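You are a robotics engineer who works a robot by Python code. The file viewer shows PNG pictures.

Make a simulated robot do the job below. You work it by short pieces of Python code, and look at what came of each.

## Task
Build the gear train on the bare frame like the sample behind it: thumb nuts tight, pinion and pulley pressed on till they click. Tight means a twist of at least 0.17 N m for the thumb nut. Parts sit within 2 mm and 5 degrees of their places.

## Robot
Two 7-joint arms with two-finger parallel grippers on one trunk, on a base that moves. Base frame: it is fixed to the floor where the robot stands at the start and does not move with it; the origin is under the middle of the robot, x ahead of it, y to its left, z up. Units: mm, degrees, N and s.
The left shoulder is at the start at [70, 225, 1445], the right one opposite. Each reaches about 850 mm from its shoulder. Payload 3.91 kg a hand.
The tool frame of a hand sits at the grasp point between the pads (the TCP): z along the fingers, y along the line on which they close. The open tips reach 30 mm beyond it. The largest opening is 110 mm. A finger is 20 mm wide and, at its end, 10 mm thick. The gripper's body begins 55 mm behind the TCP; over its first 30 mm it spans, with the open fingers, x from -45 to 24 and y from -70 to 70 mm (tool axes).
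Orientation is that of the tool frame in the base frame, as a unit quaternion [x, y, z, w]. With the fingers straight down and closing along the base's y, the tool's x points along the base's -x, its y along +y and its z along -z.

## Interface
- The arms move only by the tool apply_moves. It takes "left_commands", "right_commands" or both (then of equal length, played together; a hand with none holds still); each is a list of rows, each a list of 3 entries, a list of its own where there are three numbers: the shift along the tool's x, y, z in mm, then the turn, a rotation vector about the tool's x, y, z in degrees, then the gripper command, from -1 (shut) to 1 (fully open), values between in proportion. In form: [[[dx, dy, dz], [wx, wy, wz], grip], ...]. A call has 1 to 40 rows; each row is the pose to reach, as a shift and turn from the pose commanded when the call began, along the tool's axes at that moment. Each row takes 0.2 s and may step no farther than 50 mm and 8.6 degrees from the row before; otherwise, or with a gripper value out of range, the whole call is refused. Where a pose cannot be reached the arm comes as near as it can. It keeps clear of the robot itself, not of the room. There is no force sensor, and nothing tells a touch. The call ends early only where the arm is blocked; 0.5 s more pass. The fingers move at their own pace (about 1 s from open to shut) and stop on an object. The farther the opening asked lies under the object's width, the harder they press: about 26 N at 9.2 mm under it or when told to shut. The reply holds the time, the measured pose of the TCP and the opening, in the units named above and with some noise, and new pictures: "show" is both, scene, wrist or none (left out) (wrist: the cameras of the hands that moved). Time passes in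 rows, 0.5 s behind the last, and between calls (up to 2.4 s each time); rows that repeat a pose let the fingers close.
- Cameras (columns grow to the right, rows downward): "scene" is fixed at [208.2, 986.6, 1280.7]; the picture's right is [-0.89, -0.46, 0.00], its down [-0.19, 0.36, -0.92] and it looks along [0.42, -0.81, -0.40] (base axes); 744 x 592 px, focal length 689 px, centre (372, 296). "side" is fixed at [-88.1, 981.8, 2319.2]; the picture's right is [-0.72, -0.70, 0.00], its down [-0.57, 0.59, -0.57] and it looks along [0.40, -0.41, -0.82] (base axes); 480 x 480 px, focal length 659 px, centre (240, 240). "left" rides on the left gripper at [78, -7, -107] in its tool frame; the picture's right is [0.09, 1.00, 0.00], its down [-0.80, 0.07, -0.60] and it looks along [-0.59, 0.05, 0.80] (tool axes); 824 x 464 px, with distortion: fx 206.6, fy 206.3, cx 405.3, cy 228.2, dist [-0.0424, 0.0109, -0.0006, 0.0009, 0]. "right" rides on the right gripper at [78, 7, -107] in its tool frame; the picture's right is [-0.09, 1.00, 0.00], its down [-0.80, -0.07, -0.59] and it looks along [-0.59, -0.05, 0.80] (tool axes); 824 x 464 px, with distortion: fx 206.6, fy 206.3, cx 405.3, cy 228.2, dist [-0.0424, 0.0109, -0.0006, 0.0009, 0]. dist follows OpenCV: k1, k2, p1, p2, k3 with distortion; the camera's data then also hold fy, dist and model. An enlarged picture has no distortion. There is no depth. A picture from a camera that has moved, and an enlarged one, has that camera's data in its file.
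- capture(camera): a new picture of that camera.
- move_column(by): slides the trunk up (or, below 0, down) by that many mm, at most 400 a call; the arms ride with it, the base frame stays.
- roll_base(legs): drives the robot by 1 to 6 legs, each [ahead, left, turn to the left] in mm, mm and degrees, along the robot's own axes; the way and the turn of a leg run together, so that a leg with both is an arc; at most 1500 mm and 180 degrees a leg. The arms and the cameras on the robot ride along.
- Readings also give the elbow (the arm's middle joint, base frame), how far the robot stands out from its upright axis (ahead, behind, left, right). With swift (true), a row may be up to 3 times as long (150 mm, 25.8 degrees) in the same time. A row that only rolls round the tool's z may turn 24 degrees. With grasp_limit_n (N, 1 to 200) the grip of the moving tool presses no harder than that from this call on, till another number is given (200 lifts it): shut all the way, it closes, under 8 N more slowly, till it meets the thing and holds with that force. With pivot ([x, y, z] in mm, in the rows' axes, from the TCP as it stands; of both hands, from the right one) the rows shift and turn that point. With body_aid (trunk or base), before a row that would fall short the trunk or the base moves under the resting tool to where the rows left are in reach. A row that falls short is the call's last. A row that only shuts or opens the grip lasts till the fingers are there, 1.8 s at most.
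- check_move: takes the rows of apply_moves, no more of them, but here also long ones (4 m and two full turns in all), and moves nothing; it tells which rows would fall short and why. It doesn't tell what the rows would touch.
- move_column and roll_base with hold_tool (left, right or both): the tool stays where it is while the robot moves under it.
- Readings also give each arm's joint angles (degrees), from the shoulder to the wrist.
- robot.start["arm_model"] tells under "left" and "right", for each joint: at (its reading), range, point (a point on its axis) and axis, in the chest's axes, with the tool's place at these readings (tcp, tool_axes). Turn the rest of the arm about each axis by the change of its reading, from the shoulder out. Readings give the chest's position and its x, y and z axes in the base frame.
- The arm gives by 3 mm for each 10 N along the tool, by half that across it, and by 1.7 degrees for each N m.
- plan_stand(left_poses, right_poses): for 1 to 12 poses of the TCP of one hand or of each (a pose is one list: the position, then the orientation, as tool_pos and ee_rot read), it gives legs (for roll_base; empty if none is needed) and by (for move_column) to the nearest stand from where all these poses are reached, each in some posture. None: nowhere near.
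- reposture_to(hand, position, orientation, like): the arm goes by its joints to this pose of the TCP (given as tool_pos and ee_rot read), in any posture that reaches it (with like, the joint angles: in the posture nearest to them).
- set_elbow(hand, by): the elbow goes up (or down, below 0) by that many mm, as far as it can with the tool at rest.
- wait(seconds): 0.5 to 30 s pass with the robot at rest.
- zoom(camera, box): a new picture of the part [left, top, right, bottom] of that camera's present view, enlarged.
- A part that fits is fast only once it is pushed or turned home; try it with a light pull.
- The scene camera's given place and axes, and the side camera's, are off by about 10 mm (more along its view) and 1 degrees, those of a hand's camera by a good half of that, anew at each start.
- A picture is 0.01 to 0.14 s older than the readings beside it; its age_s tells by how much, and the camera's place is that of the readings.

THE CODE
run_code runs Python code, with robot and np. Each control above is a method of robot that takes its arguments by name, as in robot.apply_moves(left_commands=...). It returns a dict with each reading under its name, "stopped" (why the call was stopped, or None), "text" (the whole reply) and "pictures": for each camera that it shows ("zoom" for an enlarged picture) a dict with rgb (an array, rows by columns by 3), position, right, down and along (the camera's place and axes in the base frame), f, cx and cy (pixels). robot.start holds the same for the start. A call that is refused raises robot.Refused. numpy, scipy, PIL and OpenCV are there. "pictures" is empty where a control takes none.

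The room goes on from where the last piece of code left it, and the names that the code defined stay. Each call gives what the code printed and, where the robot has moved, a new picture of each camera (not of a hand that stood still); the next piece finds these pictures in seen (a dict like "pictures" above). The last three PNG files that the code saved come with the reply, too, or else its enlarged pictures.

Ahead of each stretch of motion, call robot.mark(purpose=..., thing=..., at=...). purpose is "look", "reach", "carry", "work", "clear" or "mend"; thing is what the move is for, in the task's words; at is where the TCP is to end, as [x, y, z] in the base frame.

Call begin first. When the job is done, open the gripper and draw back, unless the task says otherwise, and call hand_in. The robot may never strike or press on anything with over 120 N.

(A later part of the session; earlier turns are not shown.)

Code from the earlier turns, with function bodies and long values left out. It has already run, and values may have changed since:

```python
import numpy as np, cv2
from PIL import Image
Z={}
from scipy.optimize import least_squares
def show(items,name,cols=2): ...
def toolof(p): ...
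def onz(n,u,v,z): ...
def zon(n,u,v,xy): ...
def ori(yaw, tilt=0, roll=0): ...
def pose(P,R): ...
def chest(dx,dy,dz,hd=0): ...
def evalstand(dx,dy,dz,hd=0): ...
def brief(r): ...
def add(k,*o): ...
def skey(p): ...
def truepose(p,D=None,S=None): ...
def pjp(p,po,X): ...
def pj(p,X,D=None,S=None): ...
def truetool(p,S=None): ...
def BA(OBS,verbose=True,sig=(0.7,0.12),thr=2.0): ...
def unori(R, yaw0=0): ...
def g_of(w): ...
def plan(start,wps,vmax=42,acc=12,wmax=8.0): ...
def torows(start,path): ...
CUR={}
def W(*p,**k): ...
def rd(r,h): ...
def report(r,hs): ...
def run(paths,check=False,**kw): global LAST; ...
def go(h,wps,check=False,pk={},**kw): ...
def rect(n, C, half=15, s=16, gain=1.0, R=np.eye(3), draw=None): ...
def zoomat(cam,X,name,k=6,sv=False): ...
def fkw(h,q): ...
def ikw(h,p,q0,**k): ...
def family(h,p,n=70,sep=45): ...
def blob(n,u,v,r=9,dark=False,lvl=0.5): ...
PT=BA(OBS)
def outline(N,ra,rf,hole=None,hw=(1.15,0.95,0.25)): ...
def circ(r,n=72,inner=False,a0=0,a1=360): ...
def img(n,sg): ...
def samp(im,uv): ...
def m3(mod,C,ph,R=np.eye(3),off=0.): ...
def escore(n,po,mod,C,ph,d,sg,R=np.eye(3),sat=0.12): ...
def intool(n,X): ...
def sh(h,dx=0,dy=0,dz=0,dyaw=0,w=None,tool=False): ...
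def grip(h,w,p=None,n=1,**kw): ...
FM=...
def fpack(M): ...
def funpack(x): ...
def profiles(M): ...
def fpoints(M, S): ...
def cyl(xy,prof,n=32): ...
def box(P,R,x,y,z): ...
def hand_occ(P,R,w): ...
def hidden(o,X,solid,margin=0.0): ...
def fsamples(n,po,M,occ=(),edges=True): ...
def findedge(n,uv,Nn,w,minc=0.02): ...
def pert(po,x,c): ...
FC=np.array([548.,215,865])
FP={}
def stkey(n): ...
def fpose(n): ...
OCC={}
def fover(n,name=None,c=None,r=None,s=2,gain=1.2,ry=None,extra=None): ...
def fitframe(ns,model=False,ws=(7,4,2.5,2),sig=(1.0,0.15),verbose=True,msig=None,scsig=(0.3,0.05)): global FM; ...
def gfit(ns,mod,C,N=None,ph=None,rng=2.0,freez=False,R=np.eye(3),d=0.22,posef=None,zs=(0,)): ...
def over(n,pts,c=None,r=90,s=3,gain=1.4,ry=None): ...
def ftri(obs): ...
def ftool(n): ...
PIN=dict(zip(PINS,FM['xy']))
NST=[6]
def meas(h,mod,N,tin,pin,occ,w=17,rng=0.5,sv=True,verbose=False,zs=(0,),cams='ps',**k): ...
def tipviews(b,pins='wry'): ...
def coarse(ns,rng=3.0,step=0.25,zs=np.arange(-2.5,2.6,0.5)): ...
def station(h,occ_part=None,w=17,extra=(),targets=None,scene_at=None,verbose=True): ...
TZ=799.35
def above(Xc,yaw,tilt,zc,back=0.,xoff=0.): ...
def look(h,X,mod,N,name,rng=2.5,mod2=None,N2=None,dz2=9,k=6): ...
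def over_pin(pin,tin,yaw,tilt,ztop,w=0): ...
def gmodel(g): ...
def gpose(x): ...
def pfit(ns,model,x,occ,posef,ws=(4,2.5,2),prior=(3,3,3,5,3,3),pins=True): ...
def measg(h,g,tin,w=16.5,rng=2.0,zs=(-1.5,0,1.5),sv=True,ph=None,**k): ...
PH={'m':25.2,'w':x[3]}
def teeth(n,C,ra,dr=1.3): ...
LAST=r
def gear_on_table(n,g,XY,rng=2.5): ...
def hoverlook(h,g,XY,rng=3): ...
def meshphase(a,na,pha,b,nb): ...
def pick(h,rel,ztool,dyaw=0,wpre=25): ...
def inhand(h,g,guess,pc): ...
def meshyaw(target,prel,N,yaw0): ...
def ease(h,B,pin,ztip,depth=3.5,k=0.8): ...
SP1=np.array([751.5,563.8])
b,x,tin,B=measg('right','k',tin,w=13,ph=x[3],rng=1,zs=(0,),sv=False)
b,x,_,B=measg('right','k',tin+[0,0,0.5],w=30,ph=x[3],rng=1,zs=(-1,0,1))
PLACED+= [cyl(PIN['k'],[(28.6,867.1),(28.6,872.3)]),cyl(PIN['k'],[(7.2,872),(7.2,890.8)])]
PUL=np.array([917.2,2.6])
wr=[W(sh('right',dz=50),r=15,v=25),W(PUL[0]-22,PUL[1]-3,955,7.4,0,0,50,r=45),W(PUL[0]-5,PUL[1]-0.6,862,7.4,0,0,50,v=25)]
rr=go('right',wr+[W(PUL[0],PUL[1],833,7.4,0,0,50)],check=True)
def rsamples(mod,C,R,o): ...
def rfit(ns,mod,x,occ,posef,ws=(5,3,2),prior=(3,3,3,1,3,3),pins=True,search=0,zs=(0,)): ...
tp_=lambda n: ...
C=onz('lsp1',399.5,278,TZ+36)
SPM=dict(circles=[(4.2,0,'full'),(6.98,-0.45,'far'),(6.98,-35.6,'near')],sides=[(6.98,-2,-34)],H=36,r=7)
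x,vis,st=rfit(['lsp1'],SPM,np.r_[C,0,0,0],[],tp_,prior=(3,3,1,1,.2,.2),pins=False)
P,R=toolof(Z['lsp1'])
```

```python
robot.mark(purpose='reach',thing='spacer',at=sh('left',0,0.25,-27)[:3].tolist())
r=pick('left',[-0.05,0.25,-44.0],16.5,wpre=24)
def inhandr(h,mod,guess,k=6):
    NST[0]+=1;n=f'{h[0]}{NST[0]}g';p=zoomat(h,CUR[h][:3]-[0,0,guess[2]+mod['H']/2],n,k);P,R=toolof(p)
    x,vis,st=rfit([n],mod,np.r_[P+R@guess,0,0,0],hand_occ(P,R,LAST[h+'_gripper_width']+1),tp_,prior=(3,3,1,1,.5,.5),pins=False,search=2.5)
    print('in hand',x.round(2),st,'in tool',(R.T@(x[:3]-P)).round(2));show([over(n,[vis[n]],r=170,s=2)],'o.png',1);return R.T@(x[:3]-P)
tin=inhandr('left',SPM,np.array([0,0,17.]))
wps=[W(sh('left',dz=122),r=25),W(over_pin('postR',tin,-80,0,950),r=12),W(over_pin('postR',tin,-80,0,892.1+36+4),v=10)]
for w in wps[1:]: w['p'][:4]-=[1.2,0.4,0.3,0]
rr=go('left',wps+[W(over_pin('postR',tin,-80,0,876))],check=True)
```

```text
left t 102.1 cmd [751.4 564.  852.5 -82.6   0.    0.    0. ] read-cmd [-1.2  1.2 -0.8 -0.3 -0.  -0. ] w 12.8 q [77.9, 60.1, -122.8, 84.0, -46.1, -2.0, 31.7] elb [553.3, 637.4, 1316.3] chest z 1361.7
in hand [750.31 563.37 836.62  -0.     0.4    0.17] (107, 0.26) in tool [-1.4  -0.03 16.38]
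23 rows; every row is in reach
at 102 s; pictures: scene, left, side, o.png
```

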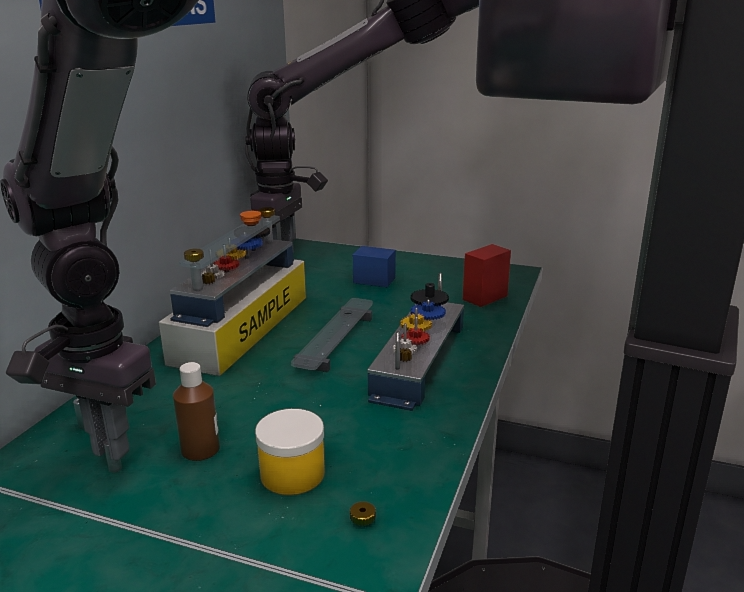

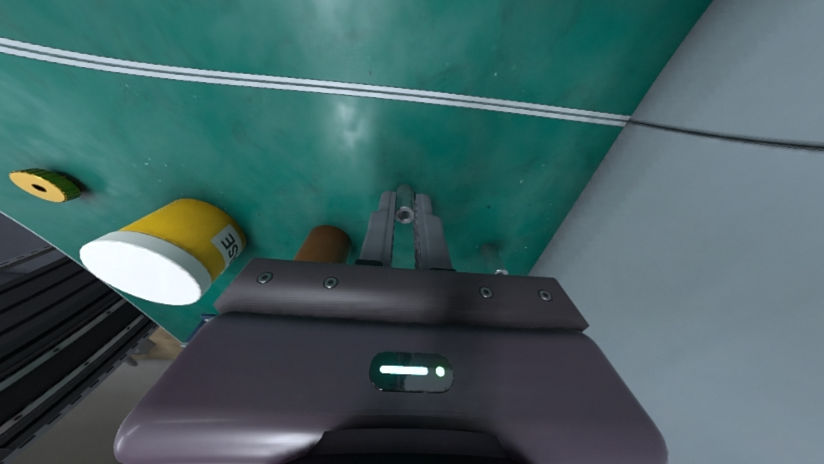

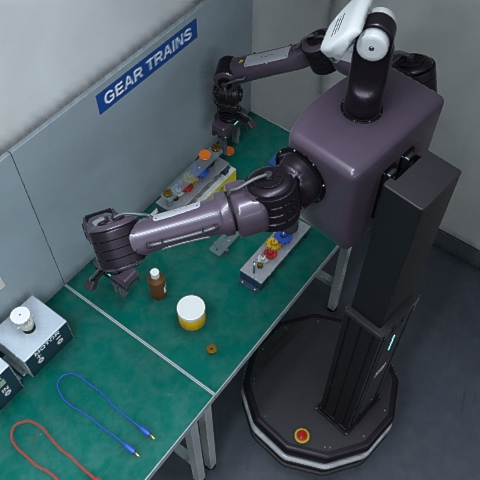

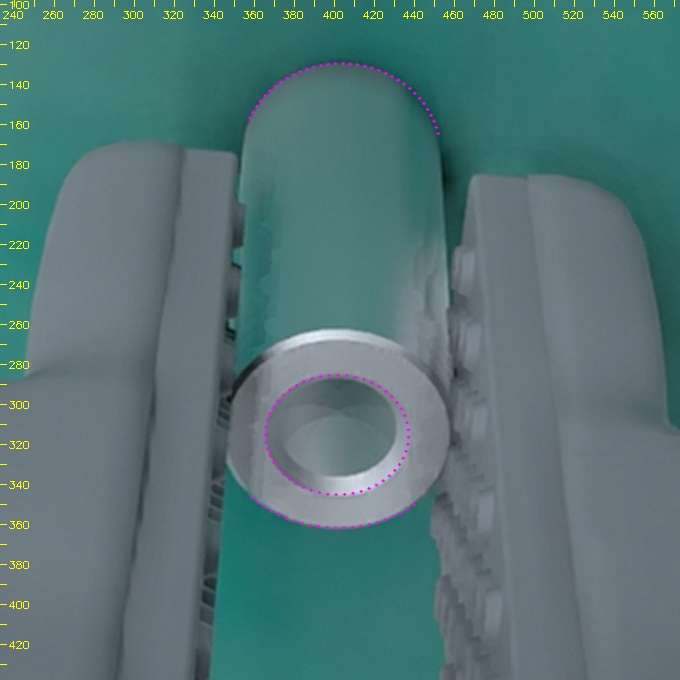

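```python
robot.mark(purpose='carry',thing='spacer',at=over_pin('postR',tin,-80,0,876)[:3].tolist())
r=go('left',wps)
def measr(h,mod,tin,pin,w,search=2.0,zs=(-1.5,-.75,0,.75,1.5),sv=True,tilt=(0,0),prior=(3,3,3,1,1.5,1.5),**k):
    H=mod['H'];zt=tin[2];k.setdefault('scene_at',CUR[h][:3]-[0,0,zt+H*0.7])
    b=station(h,[(mod['r']+1.5,zt-2,zt+H+2)],w,**k);P,R=ftool(b+'p');C=P+R@np.array(tin)
    x,vis,st=rfit([b+'p',b+'s'],mod,np.r_[C,0,tilt],hand_occ(P,R,w+1)+list(PLACED),fpose,prior=prior,search=search,zs=zs)
    C,Rg=gpose(x);B=C+Rg@[0,0,-H]
    print(b,st,'top',C.round(2),'tilt',x[4:].round(2),'bottom err',(B[:2]-PIN[pin]).round(2),'z',round(B[2],2),'| tool',P.round(2),unori(R,CUR[h][3]).round(2),'tool-cmd',(P-CUR[h][:3]).round(2),'in',(R.T@(C-P)).round(2))
    if sv: show([over(n,[vis[n]],c=pjp(Z[n],fpose(n),C-[0,0,H*(0.5 if n[-1]=='p' else 0.7)]),r=165 if n[-1]=='p' else 110,s=2 if n[-1]=='p' else 3,gain=1.3) for n in vis],'o.png')
    return b,x,R.T@(C-P),B
b,x,tin,B=measr('left',SPM,tin,'postR',13,targets=[([558,140,875],4),([550,200,875],4)])
```

```text
left t 107.1 cmd [563.1  81.1 948.2 -80.    0.    0.    0. ] read-cmd [-0.2  1.4  1.7 -0.3 -0.  -0. ] w 12.8 q [83.0, -10.2, -114.7, 105.5, -69.1, -13.0, 124.3] elb [690.6, 314.6, 1317.8] chest z 1360.5
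l45 coarse [1.5  2.25 0.5 ] 0.5 edges 226 median px 0.49 good 0.58
l45 (187, 0.35) top [564.28  82.33 934.56] tilt [0.94 0.38] bottom err [-0.45  2.76] z 898.56 | tool [563.9   84.29 951.59] [-80.17   0.05   0.01] tool-cmd [0.82 3.14 3.41] in [-1.98  0.04 17.04]
at 107 s; pictures: scene, left, side, o.png
```

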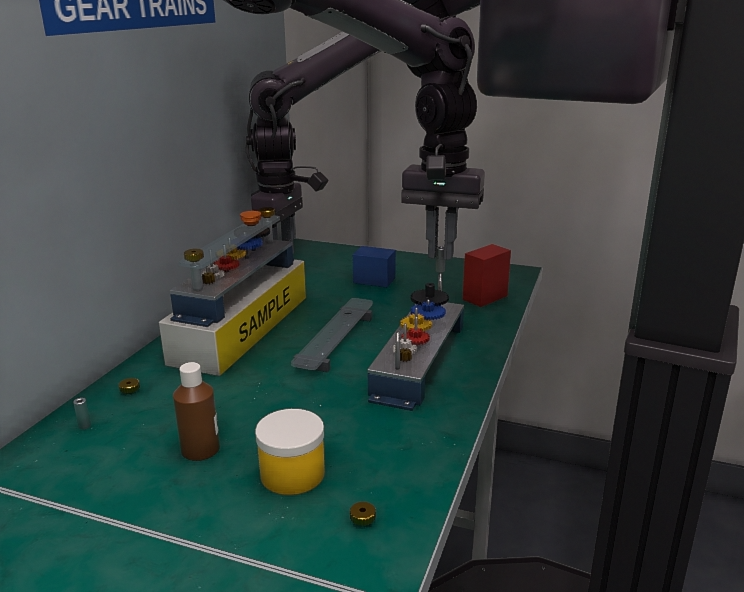

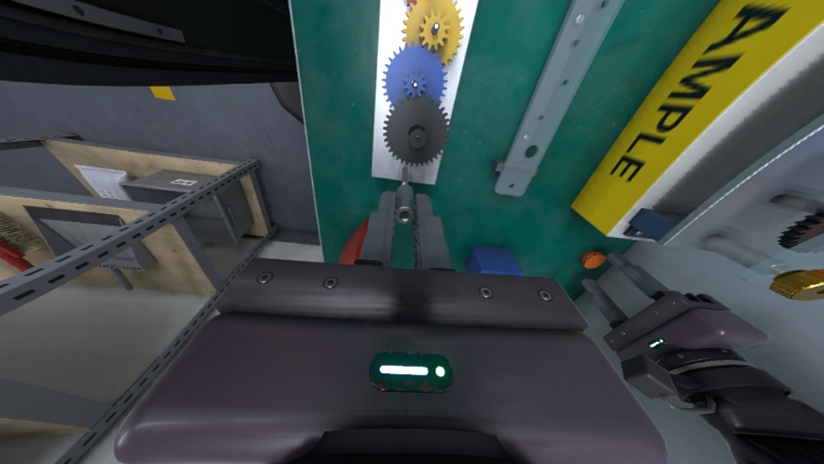

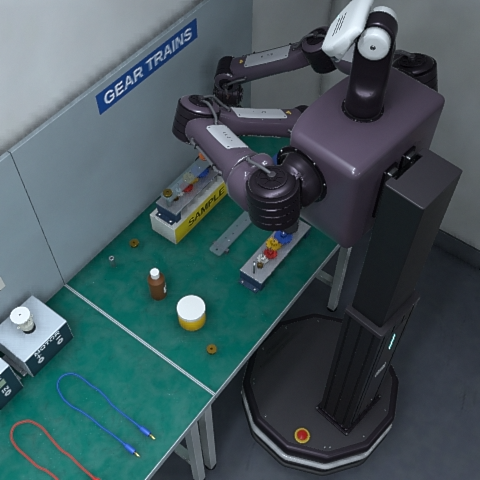

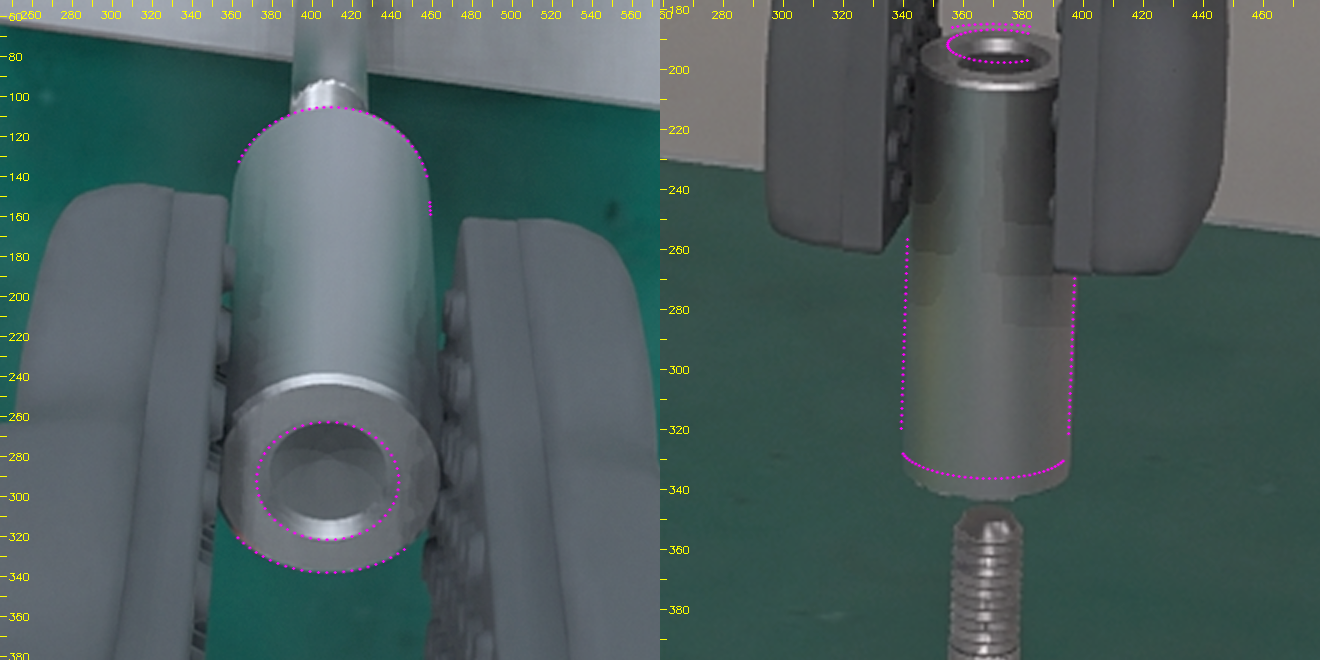

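```python
SPM=dict(circles=[(4.2,0,'full'),(6.98,-0.45,'far'),(6.98,-36.6,'near')],sides=[(6.98,-2,-35)],H=37,r=7)
Image.fromarray(np.vstack([fover(b+'f0',s=1),fover(b+'f1',s=1),fover(b+'p',s=1)])).save('o.png')
print(toolof(Z[b+'p'])[0])
```

```text
[562.6469968   82.01937593 950.76467658]
at 107 s; pictures: o.png
```

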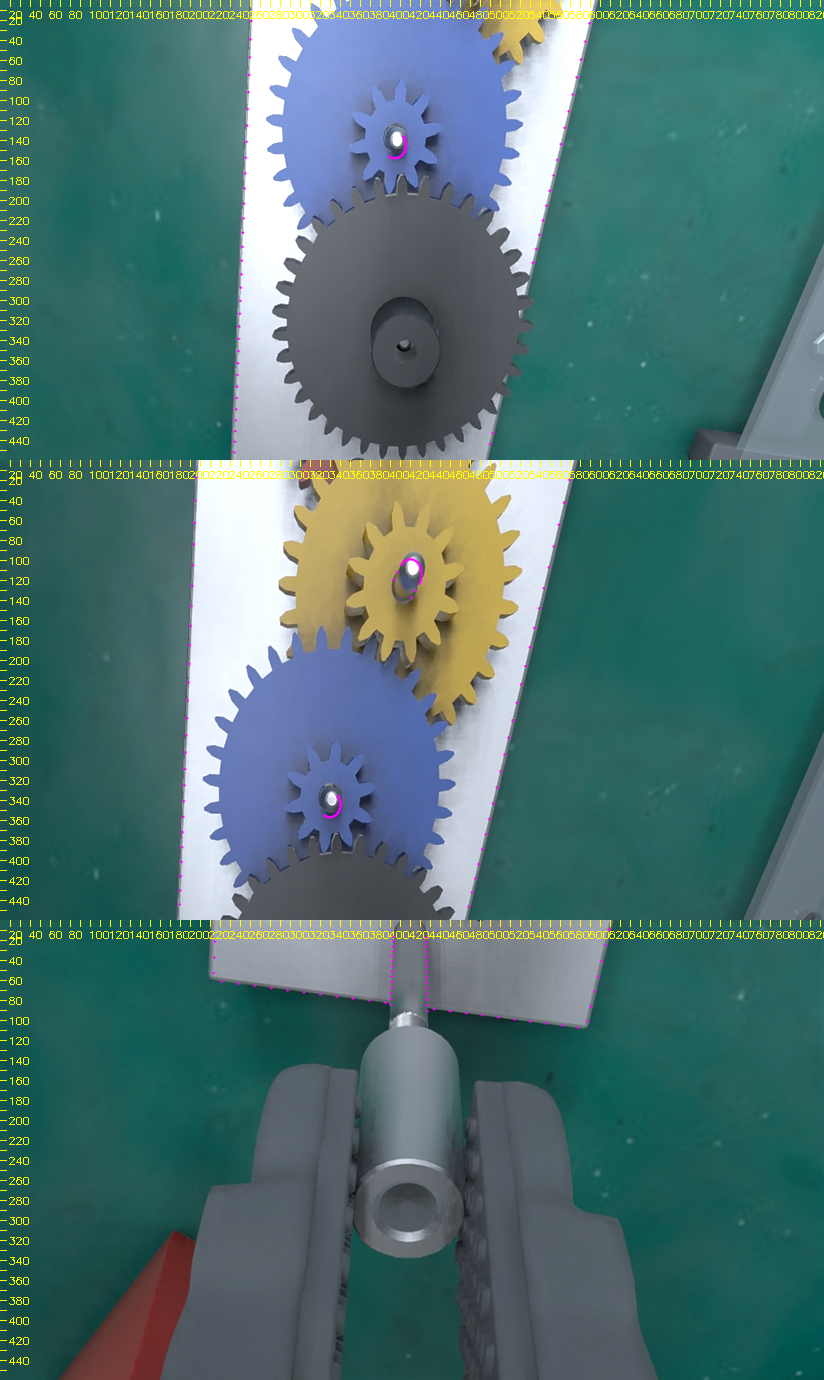

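```python
def fitpts(obs,sig=(1.5,0.12)):
    n0=obs[0][0];base=truepose(Z[n0])
    f=lambda x:np.r_[np.concatenate([pjp(Z[n],pert(base,x,FC),X)-[u,v] for n,X,u,v in obs])/0.7,x/np.repeat(sig,3)]
    s=least_squares(f,np.full(6,0.1));FP[stkey(n0)]=pert(base,s.x,FC);print('pts',s.x.round(2),f(s.x)[:-6].round(1))
T3=lambda k,z=881.06:np.r_[PIN[k],z]
obs=[(b+'f0',T3('b'))+blob(b+'f0',397,140,9,lvl=.3),(b+'f1',T3('b'))+blob(b+'f1',332,339,9,lvl=.3),(b+'f1',T3('y'))+blob(b+'f1',413,108,10,lvl=.3),(b+'f0',T3('k',890.6),405,346)]
fitpts(obs);ns=[b+'p',b+'f0',b+'f1'];fitframe(ns,ws=(2,2))
def remeas(h,b,mod,tin,pin,w,search=2.0,zs=(-1.5,-.75,0,.75,1.5),prior=(3,3,3,1,1.5,1.5)):
    H=mod['H'];P,R=ftool(b+'p');C=P+R@np.array(tin)
    x,vis,st=rfit([b+'p',b+'s'],mod,np.r_[C,0,0,0],hand_occ(P,R,w+1)+list(PLACED),fpose,prior=prior,search=search,zs=zs)
    C,Rg=gpose(x);B=C+Rg@[0,0,-H]
    print(b,st,'top',C.round(2),'tilt',x[4:].round(2),'bottom err',(B[:2]-PIN[pin]).round(2),'z',round(B[2],2),'| tool',P.round(2),unori(R,CUR[h][3]).round(2),'tool-cmd',(P-CUR[h][:3]).round(2),'in',(R.T@(C-P)).round(2))
    show([over(n,[vis[n]],c=pjp(Z[n],fpose(n),C-[0,0,H*(0.5 if n[-1]=='p' else 0.7)]),r=165 if n[-1]=='p' else 110,s=2 if n[-1]=='p' else 3,gain=1.3) for n in vis],'o.png')
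    return x,R.T@(C-P),B
x,tin,B=remeas('left',b,SPM,[-1.4,0,16.4],'postR',13)
Image.fromarray(np.vstack([fover(b+'f1',s=1),fover(b+'p',s=1)])).save('o2.png')
```

```text
pts [ 1.2   0.96  2.64 -0.06  0.03  0.16] [ 0.1 -2.2  0.  -2.8 -1.6  1.5  1.9  3.5]
('left', 542.7, 157.7, 1057.8) [ 1.14  1.2   0.99  0.03 -0.37  0.2 ]
{'l45p': (33, 0.33), 'l45f0': (69, 0.35), 'l45f1': (97, 0.27)}
l45 (190, 0.39) top [564.29  80.86 934.06] tilt [ 0.53 -0.13] bottom err [-0.12  1.04] z 897.06 | tool [563.69  83.23 951.78] [-79.99   0.02  -0.24] tool-cmd [0.62 2.08 3.6 ] in [-2.43  0.1  17.72]
at 107 s; pictures: o.png, o2.png
```

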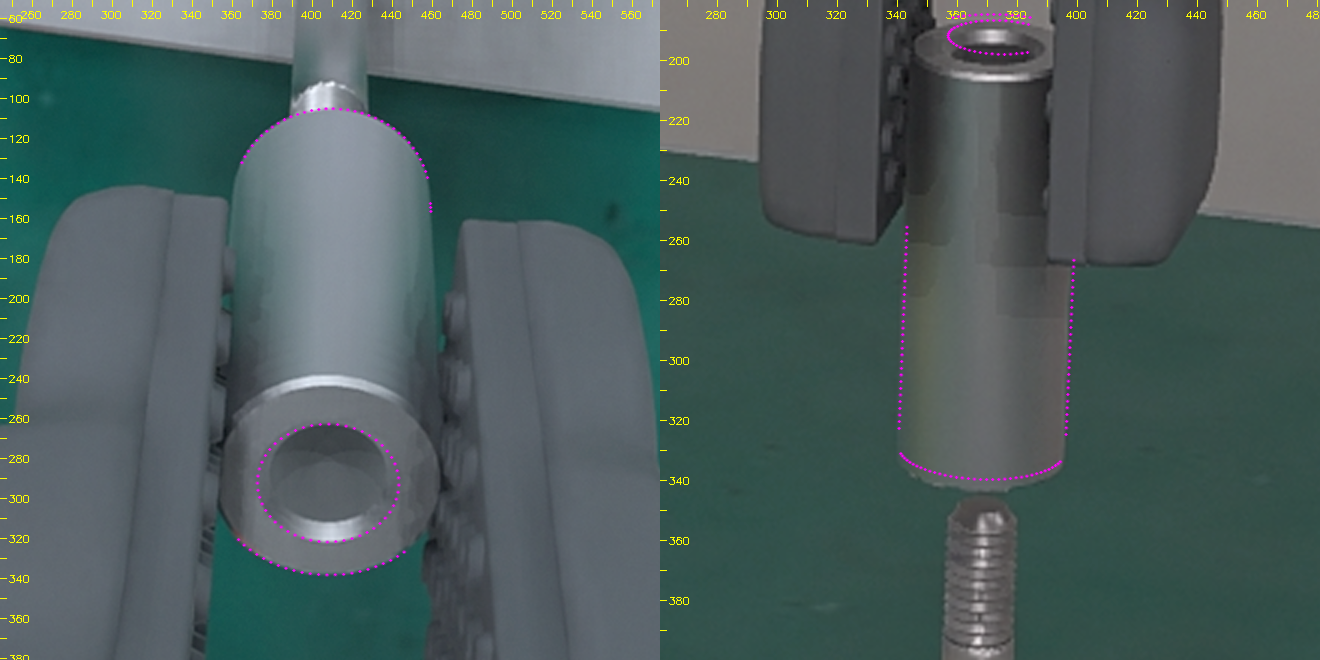

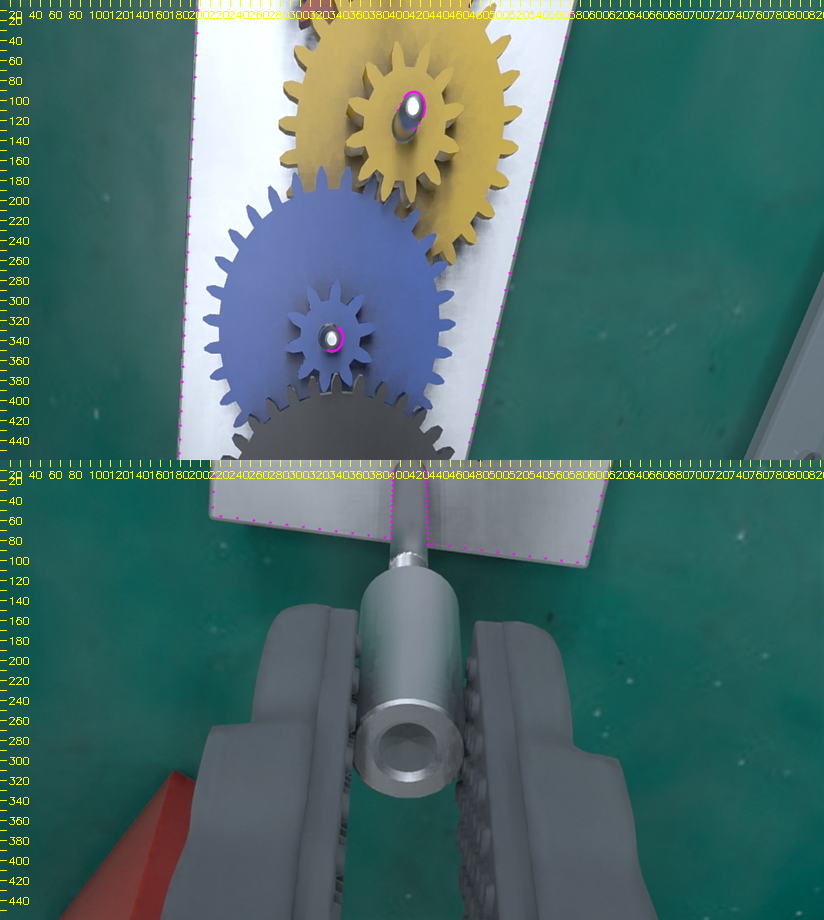

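```python
r=go('left',[W(sh('left',0.1,-0.6,-3),v=3,r=0.5),W(sh('left',0.1,-0.6,-11),v=2.5)])
p=zoomat('scene',[564.5,80,900],'sp_s1',6,True)
print(zon('sp_s1',372,296,PIN['postR']))
```

```text
left t 108.3 cmd [563.2  80.5 937.2 -80.    0.    0.    0. ] read-cmd [ 0.  -0.6  0.8 -0.3 -0.  -0. ] w 12.8 q [81.7, -10.8, -116.0, 103.8, -68.0, -13.9, 123.3] elb [687.0, 315.3, 1310.6] chest z 1360.5
899.8249926907955
at 108 s; pictures: scene, left, side, sp_s1.png
```

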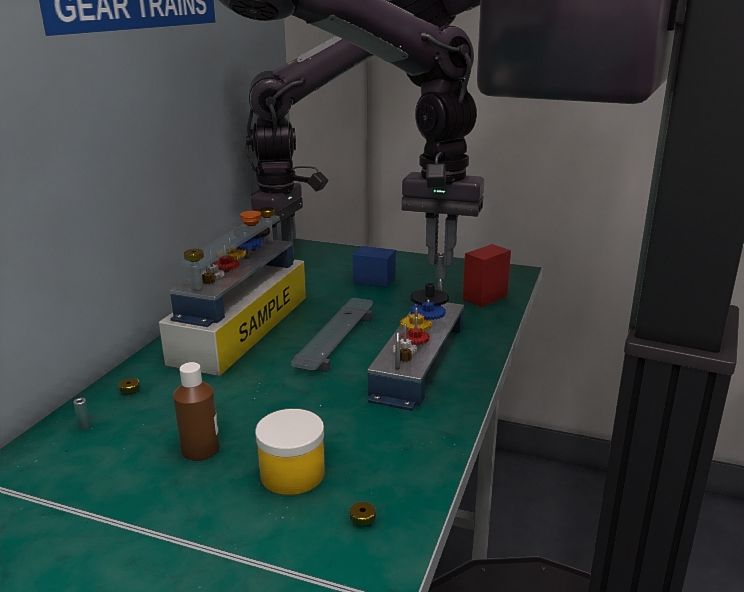

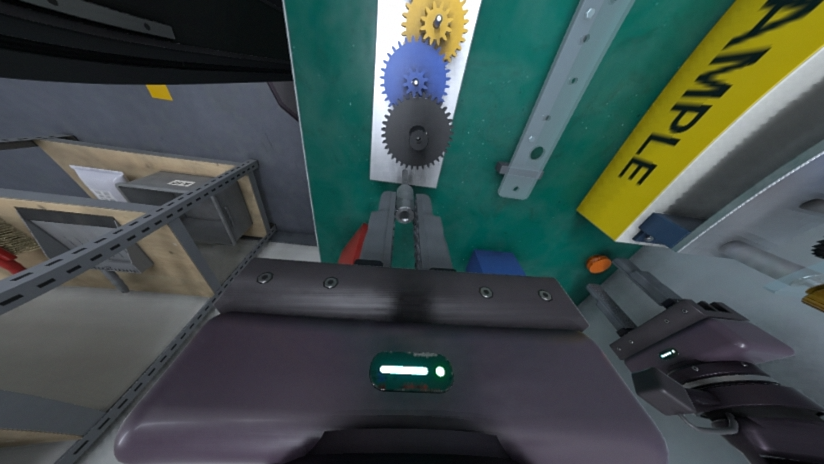

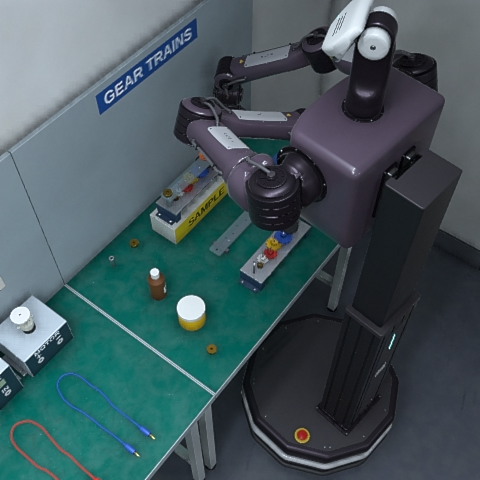

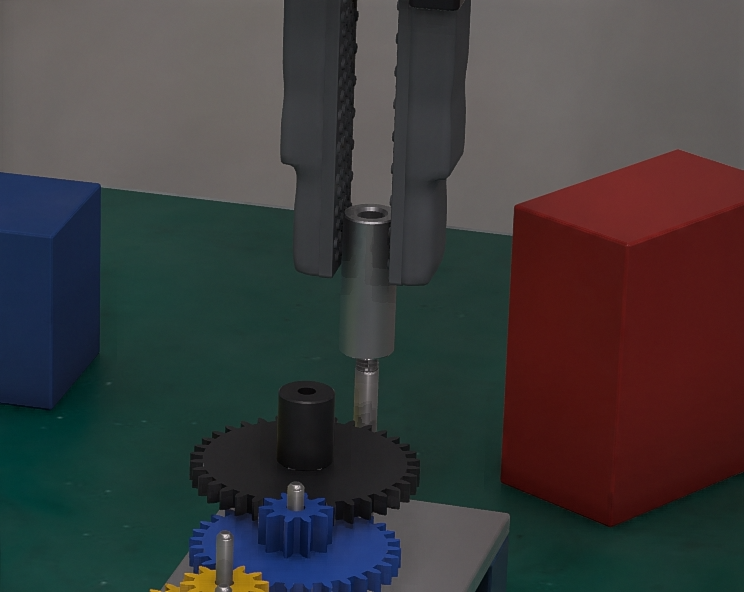

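```python
zt=zon('sp_s1',371,212,PIN['postR']);print(zt)
dz=877.2-zt
r=go('left',[W(sh('left',0,0,dz+8),v=9,r=2),W(sh('left',0,0,dz),v=4)])
assert abs(rd(r,'left')[2]-CUR['left'][2])<4
robot.mark(purpose='clear',thing='spacer',at=sh('left',dz=50)[:3].tolist())
r=grip('left',28)
p=zoomat('scene',[564.5,80,880],'sp_s2',6,True);print(pjp(p,fpose('sp_s2'),np.r_[PIN['postR'],876.2]))
SP2=np.array([847.7,520.9])
wl=[W(sh('left',dz=58),r=15,v=25),W(SP2[0]-40,SP2[1]-8,985,7.4,0,0,32,r=45),W(SP2[0],SP2[1],880,7.4,0,0,32,v=25)]
pl=plan(CUR['left'],wl);print(pl[:,:4].round())
rr=go('left',wl+[W(SP2[0],SP2[1],852,7.4,0,0,32)],check=True)
```

```text
922.3543732461233
left t 110.2 cmd [563.2  80.5 892.  -80.    0.    0.    0. ] read-cmd [-1.3 -0.3  0.3 -0.3  0.1  0.1] w 12.8 q [74.9, -10.6, -119.9, 97.4, -64.8, -18.4, 117.3] elb [676.9, 318.9, 1277.9] chest z 1362.4
left t 111.5 cmd [563.2  80.5 892.  -80.    0.    0.   28. ] read-cmd [-1.3  0.2 -0.2 -0.   0.1  0.1] w 28.0 q [74.8, -10.6, -120.0, 97.3, -64.8, -18.3, 117.3] elb [677.8, 318.2, 1276.6] chest z 1361.3
[372.61052114 310.18835923]
[[563.  81. 900. -80.]
 [563.  81. 919. -80.]
 [564.  82. 944. -80.]
 [580. 110. 952. -74.]
 [600. 146. 955. -67.]
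 [620. 181. 958. -60.]
 [641. 217. 961. -52.]
 [661. 253. 964. -45.]
 [681. 289. 967. -38.]
 [701. 325. 970. -31.]
 [721. 360. 973. -23.]
 [742. 396. 976. -16.]
 [762. 432. 978.  -9.]
 [782. 468. 981.  -2.]
 [804. 501. 976.   5.]
 [821. 515. 950.   7.]
 [830. 517. 927.   7.]
 [838. 519. 904.   7.]
 [845. 520. 887.   7.]
 [848. 521. 880.   7.]]
21 rows; every row is in reach
at 111 s; pictures: scene, left, side, sp_s2.png
```

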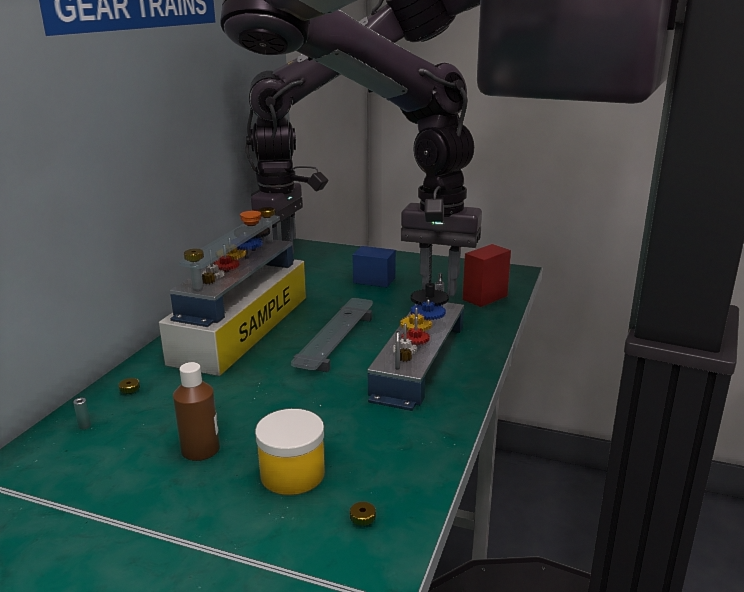

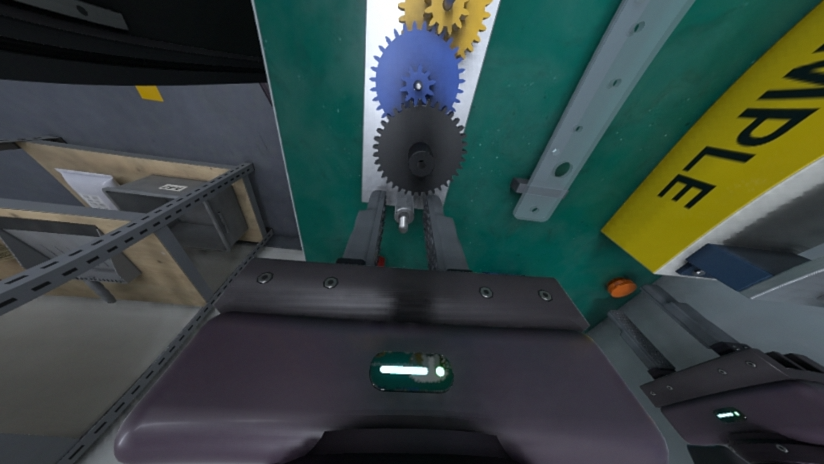

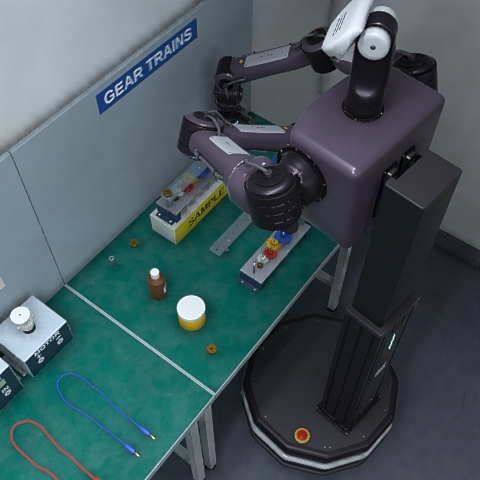

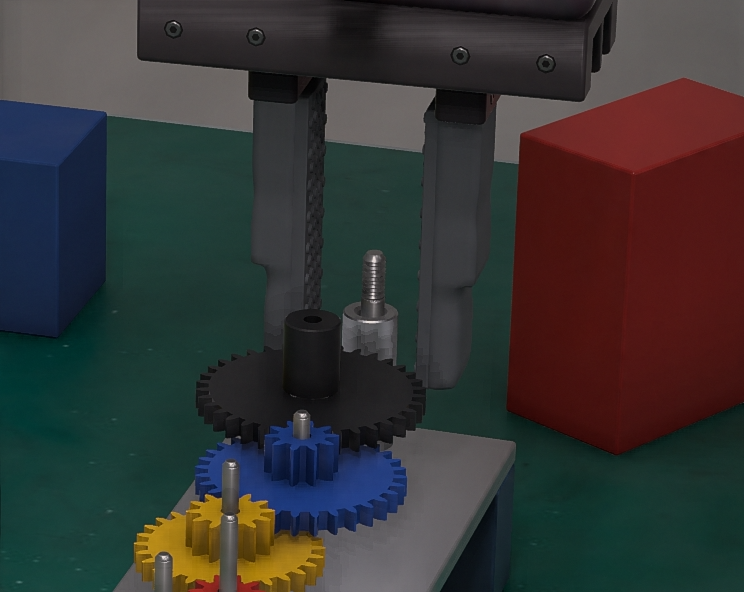

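```python
OCC['sp_s2']=list(PLACED)
o=fover('sp_s2',None,(340,340),110,4,extra=np.vstack([m3(circ(7,40),np.r_[PIN['postR'],876.2],0),m3(circ(7,40),np.r_[PIN['k'],890.7],0)]));Image.fromarray(o).save('o2.png')
PLACED.append(cyl(PIN['postR'],[(7.3,839),(7.3,876.3)]))
robot.mark(purpose='reach',thing='spacer',at=[SP2[0],SP2[1],852.5])
r=go('left',wl)
def hoverr(h,mod,X,k=6,search=3.0):
    NST[0]+=1;n=f'{h[0]}{NST[0]}t';p=zoomat(h,np.array(X)-[0,0,mod['H']/2],n,k);P,R=toolof(p)
    x,vis,st=rfit([n],mod,np.r_[X,0,0,0],hand_occ(P,R,CUR[h][6]),tp_,prior=(3,3,.7,1,.2,.2),pins=False,search=search)
    print('fit',x.round(2),st,'rel',(x[:3]-P).round(2),'cam tool',P.round(1),'read',rd(LAST,h).round(1));show([over(n,[vis[n]],r=170,s=2)],'o.png',1);return x[:3]-P
rel=hoverr('left',SPM,np.r_[SP2,836.35])
```

```text
left t 115.9 cmd [847.7 520.9 880.    7.4   0.    0.   32. ] read-cmd [ 1.6  0.8 -0.8 -0.1  0.2  0. ] w 31.8 q [79.6, 44.9, -117.5, 68.1, -54.5, 5.1, 123.8] elb [617.6, 585.9, 1308.3] chest z 1357.5
fit [848.52 520.41 835.96  -0.    -0.01  -0.27] (235, 0.14) rel [ -1.01  -0.83 -43.15] cam tool [849.5 521.2 879.1] read [849.3 521.7 879.2   7.3   0.2   0. ]
at 116 s; pictures: scene, left, side, o2.png, o.png
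```

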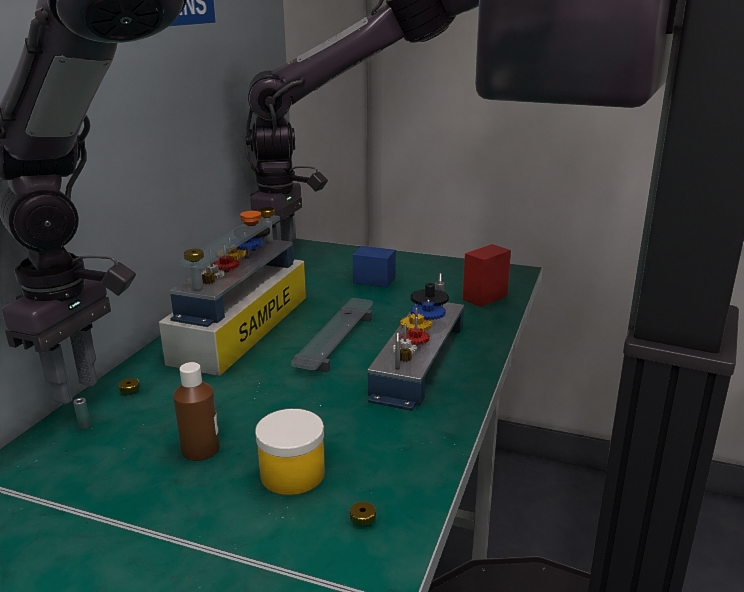

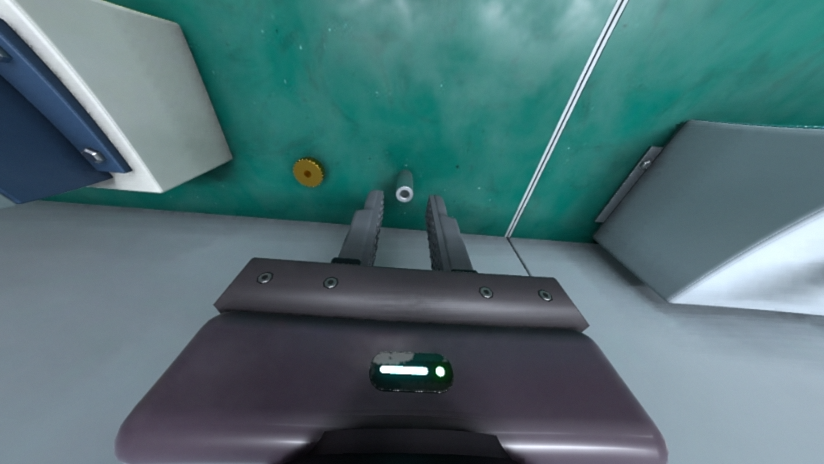

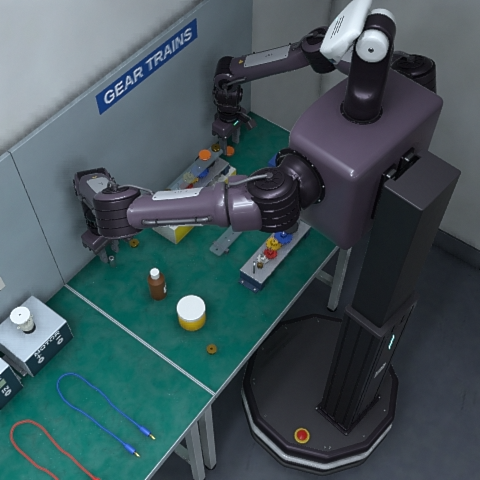

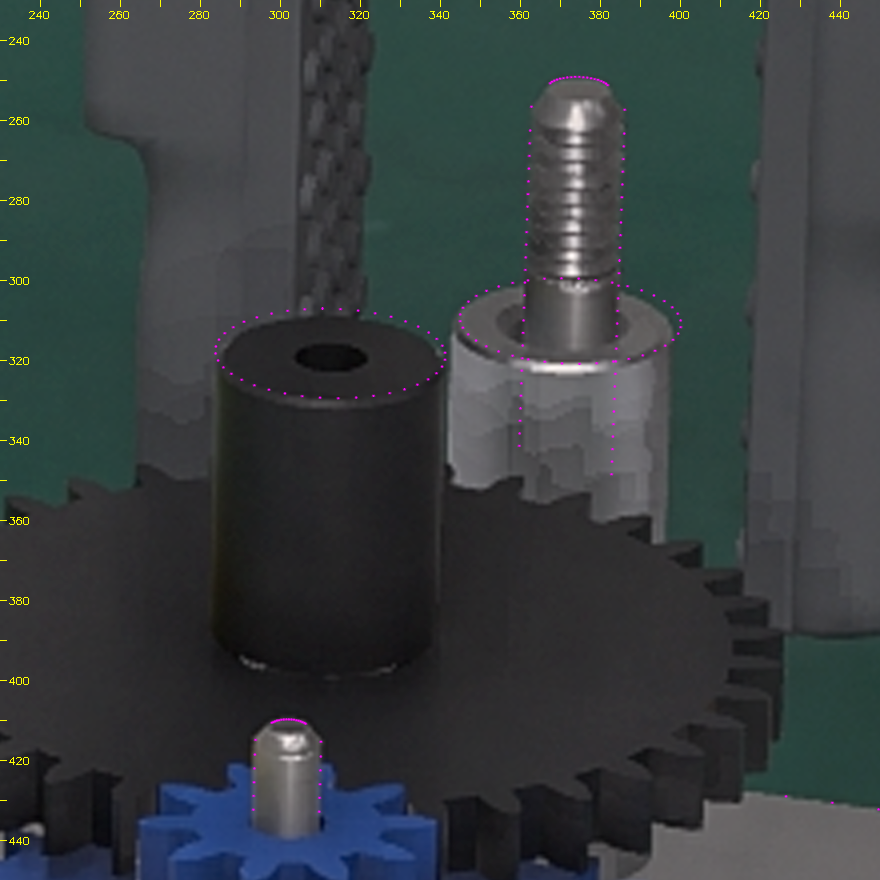

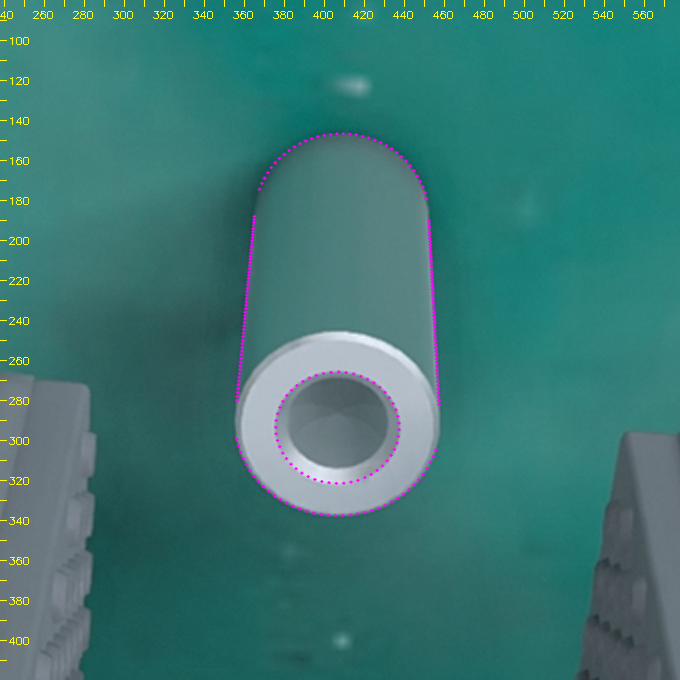

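```python
zoomat('left',PT['nut2_top'],'l_nut2',6)
r=pick('left',rel,16.5,wpre=24)
tin=inhandr('left',SPM,np.array([0,0,17.]))
assert 11.5<LAST['left_gripper_width']<14.5
up=sh('left',-12,-2,110)
wps=[W(up,r=35),W(over_pin('postL',tin,-38,0,950),r=12),W(over_pin('postL',tin,-38,0,892.1+37+4),v=10)]
for w in wps[1:]: w['p'][:4]-=[0.6,0.5,0.8,0]
rr=go('left',wps+[W(over_pin('postL',tin,-38,0,876))],check=True);assert 'every row' in rr['text']
robot.mark(purpose='carry',thing='spacer',at=over_pin('postL',tin,-38,0,876.5)[:3].tolist())
r=go('left',wps)
b,x,tin,B=measr('left',SPM,tin,'postL',13,targets=[([525,292,845],4),([543,245,860],4)])
Image.fromarray(np.vstack([fover(b+'f0',s=1),fover(b+'f1',s=1)])).save('o2.png')
```

```text
left t 118.6 cmd [846.7 520.1 853.4   7.4   0.    0.    0. ] read-cmd [ 0.9  0.7 -0.7 -0.1  0.1  0.1] w 12.8 q [75.8, 42.6, -117.2, 64.0, -51.8, 5.5, 122.9] elb [616.9, 577.0, 1291.4] chest z 1357.4
in hand [847.01 521.39 838.04  -0.     0.12  -0.35] (108, 0.17) in tool [ 0.45 -0.03 16.  ]
19 rows; every row is in reach
left t 122.1 cmd [537.6 284.4 948.3 -38.    0.    0.    0. ] read-cmd [ 0.1  0.6 -0.6 -0.2 -0.1  0. ] w 12.8 q [77.9, 32.8, -120.1, 135.2, -69.9, -32.9, 150.7] elb [648.3, 534.5, 1297.5] chest z 1360.7
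l48 coarse [ 0.25 -0.25  0.  ] 0.53 edges 262 median px 0.16 good 0.92
l48 (224, 0.23) top [537.33 285.18 932.7 ] tilt [ 0.19 -0.21] bottom err [-0.39  0.14] z 895.7 | tool [537.59 285.06 949.13] [-37.95  -0.25   0.06] tool-cmd [-0.03  0.66  0.83] in [ 0.2  -0.05 16.43]
at 122 s; pictures: scene, left, side, o.png, o2.png
```

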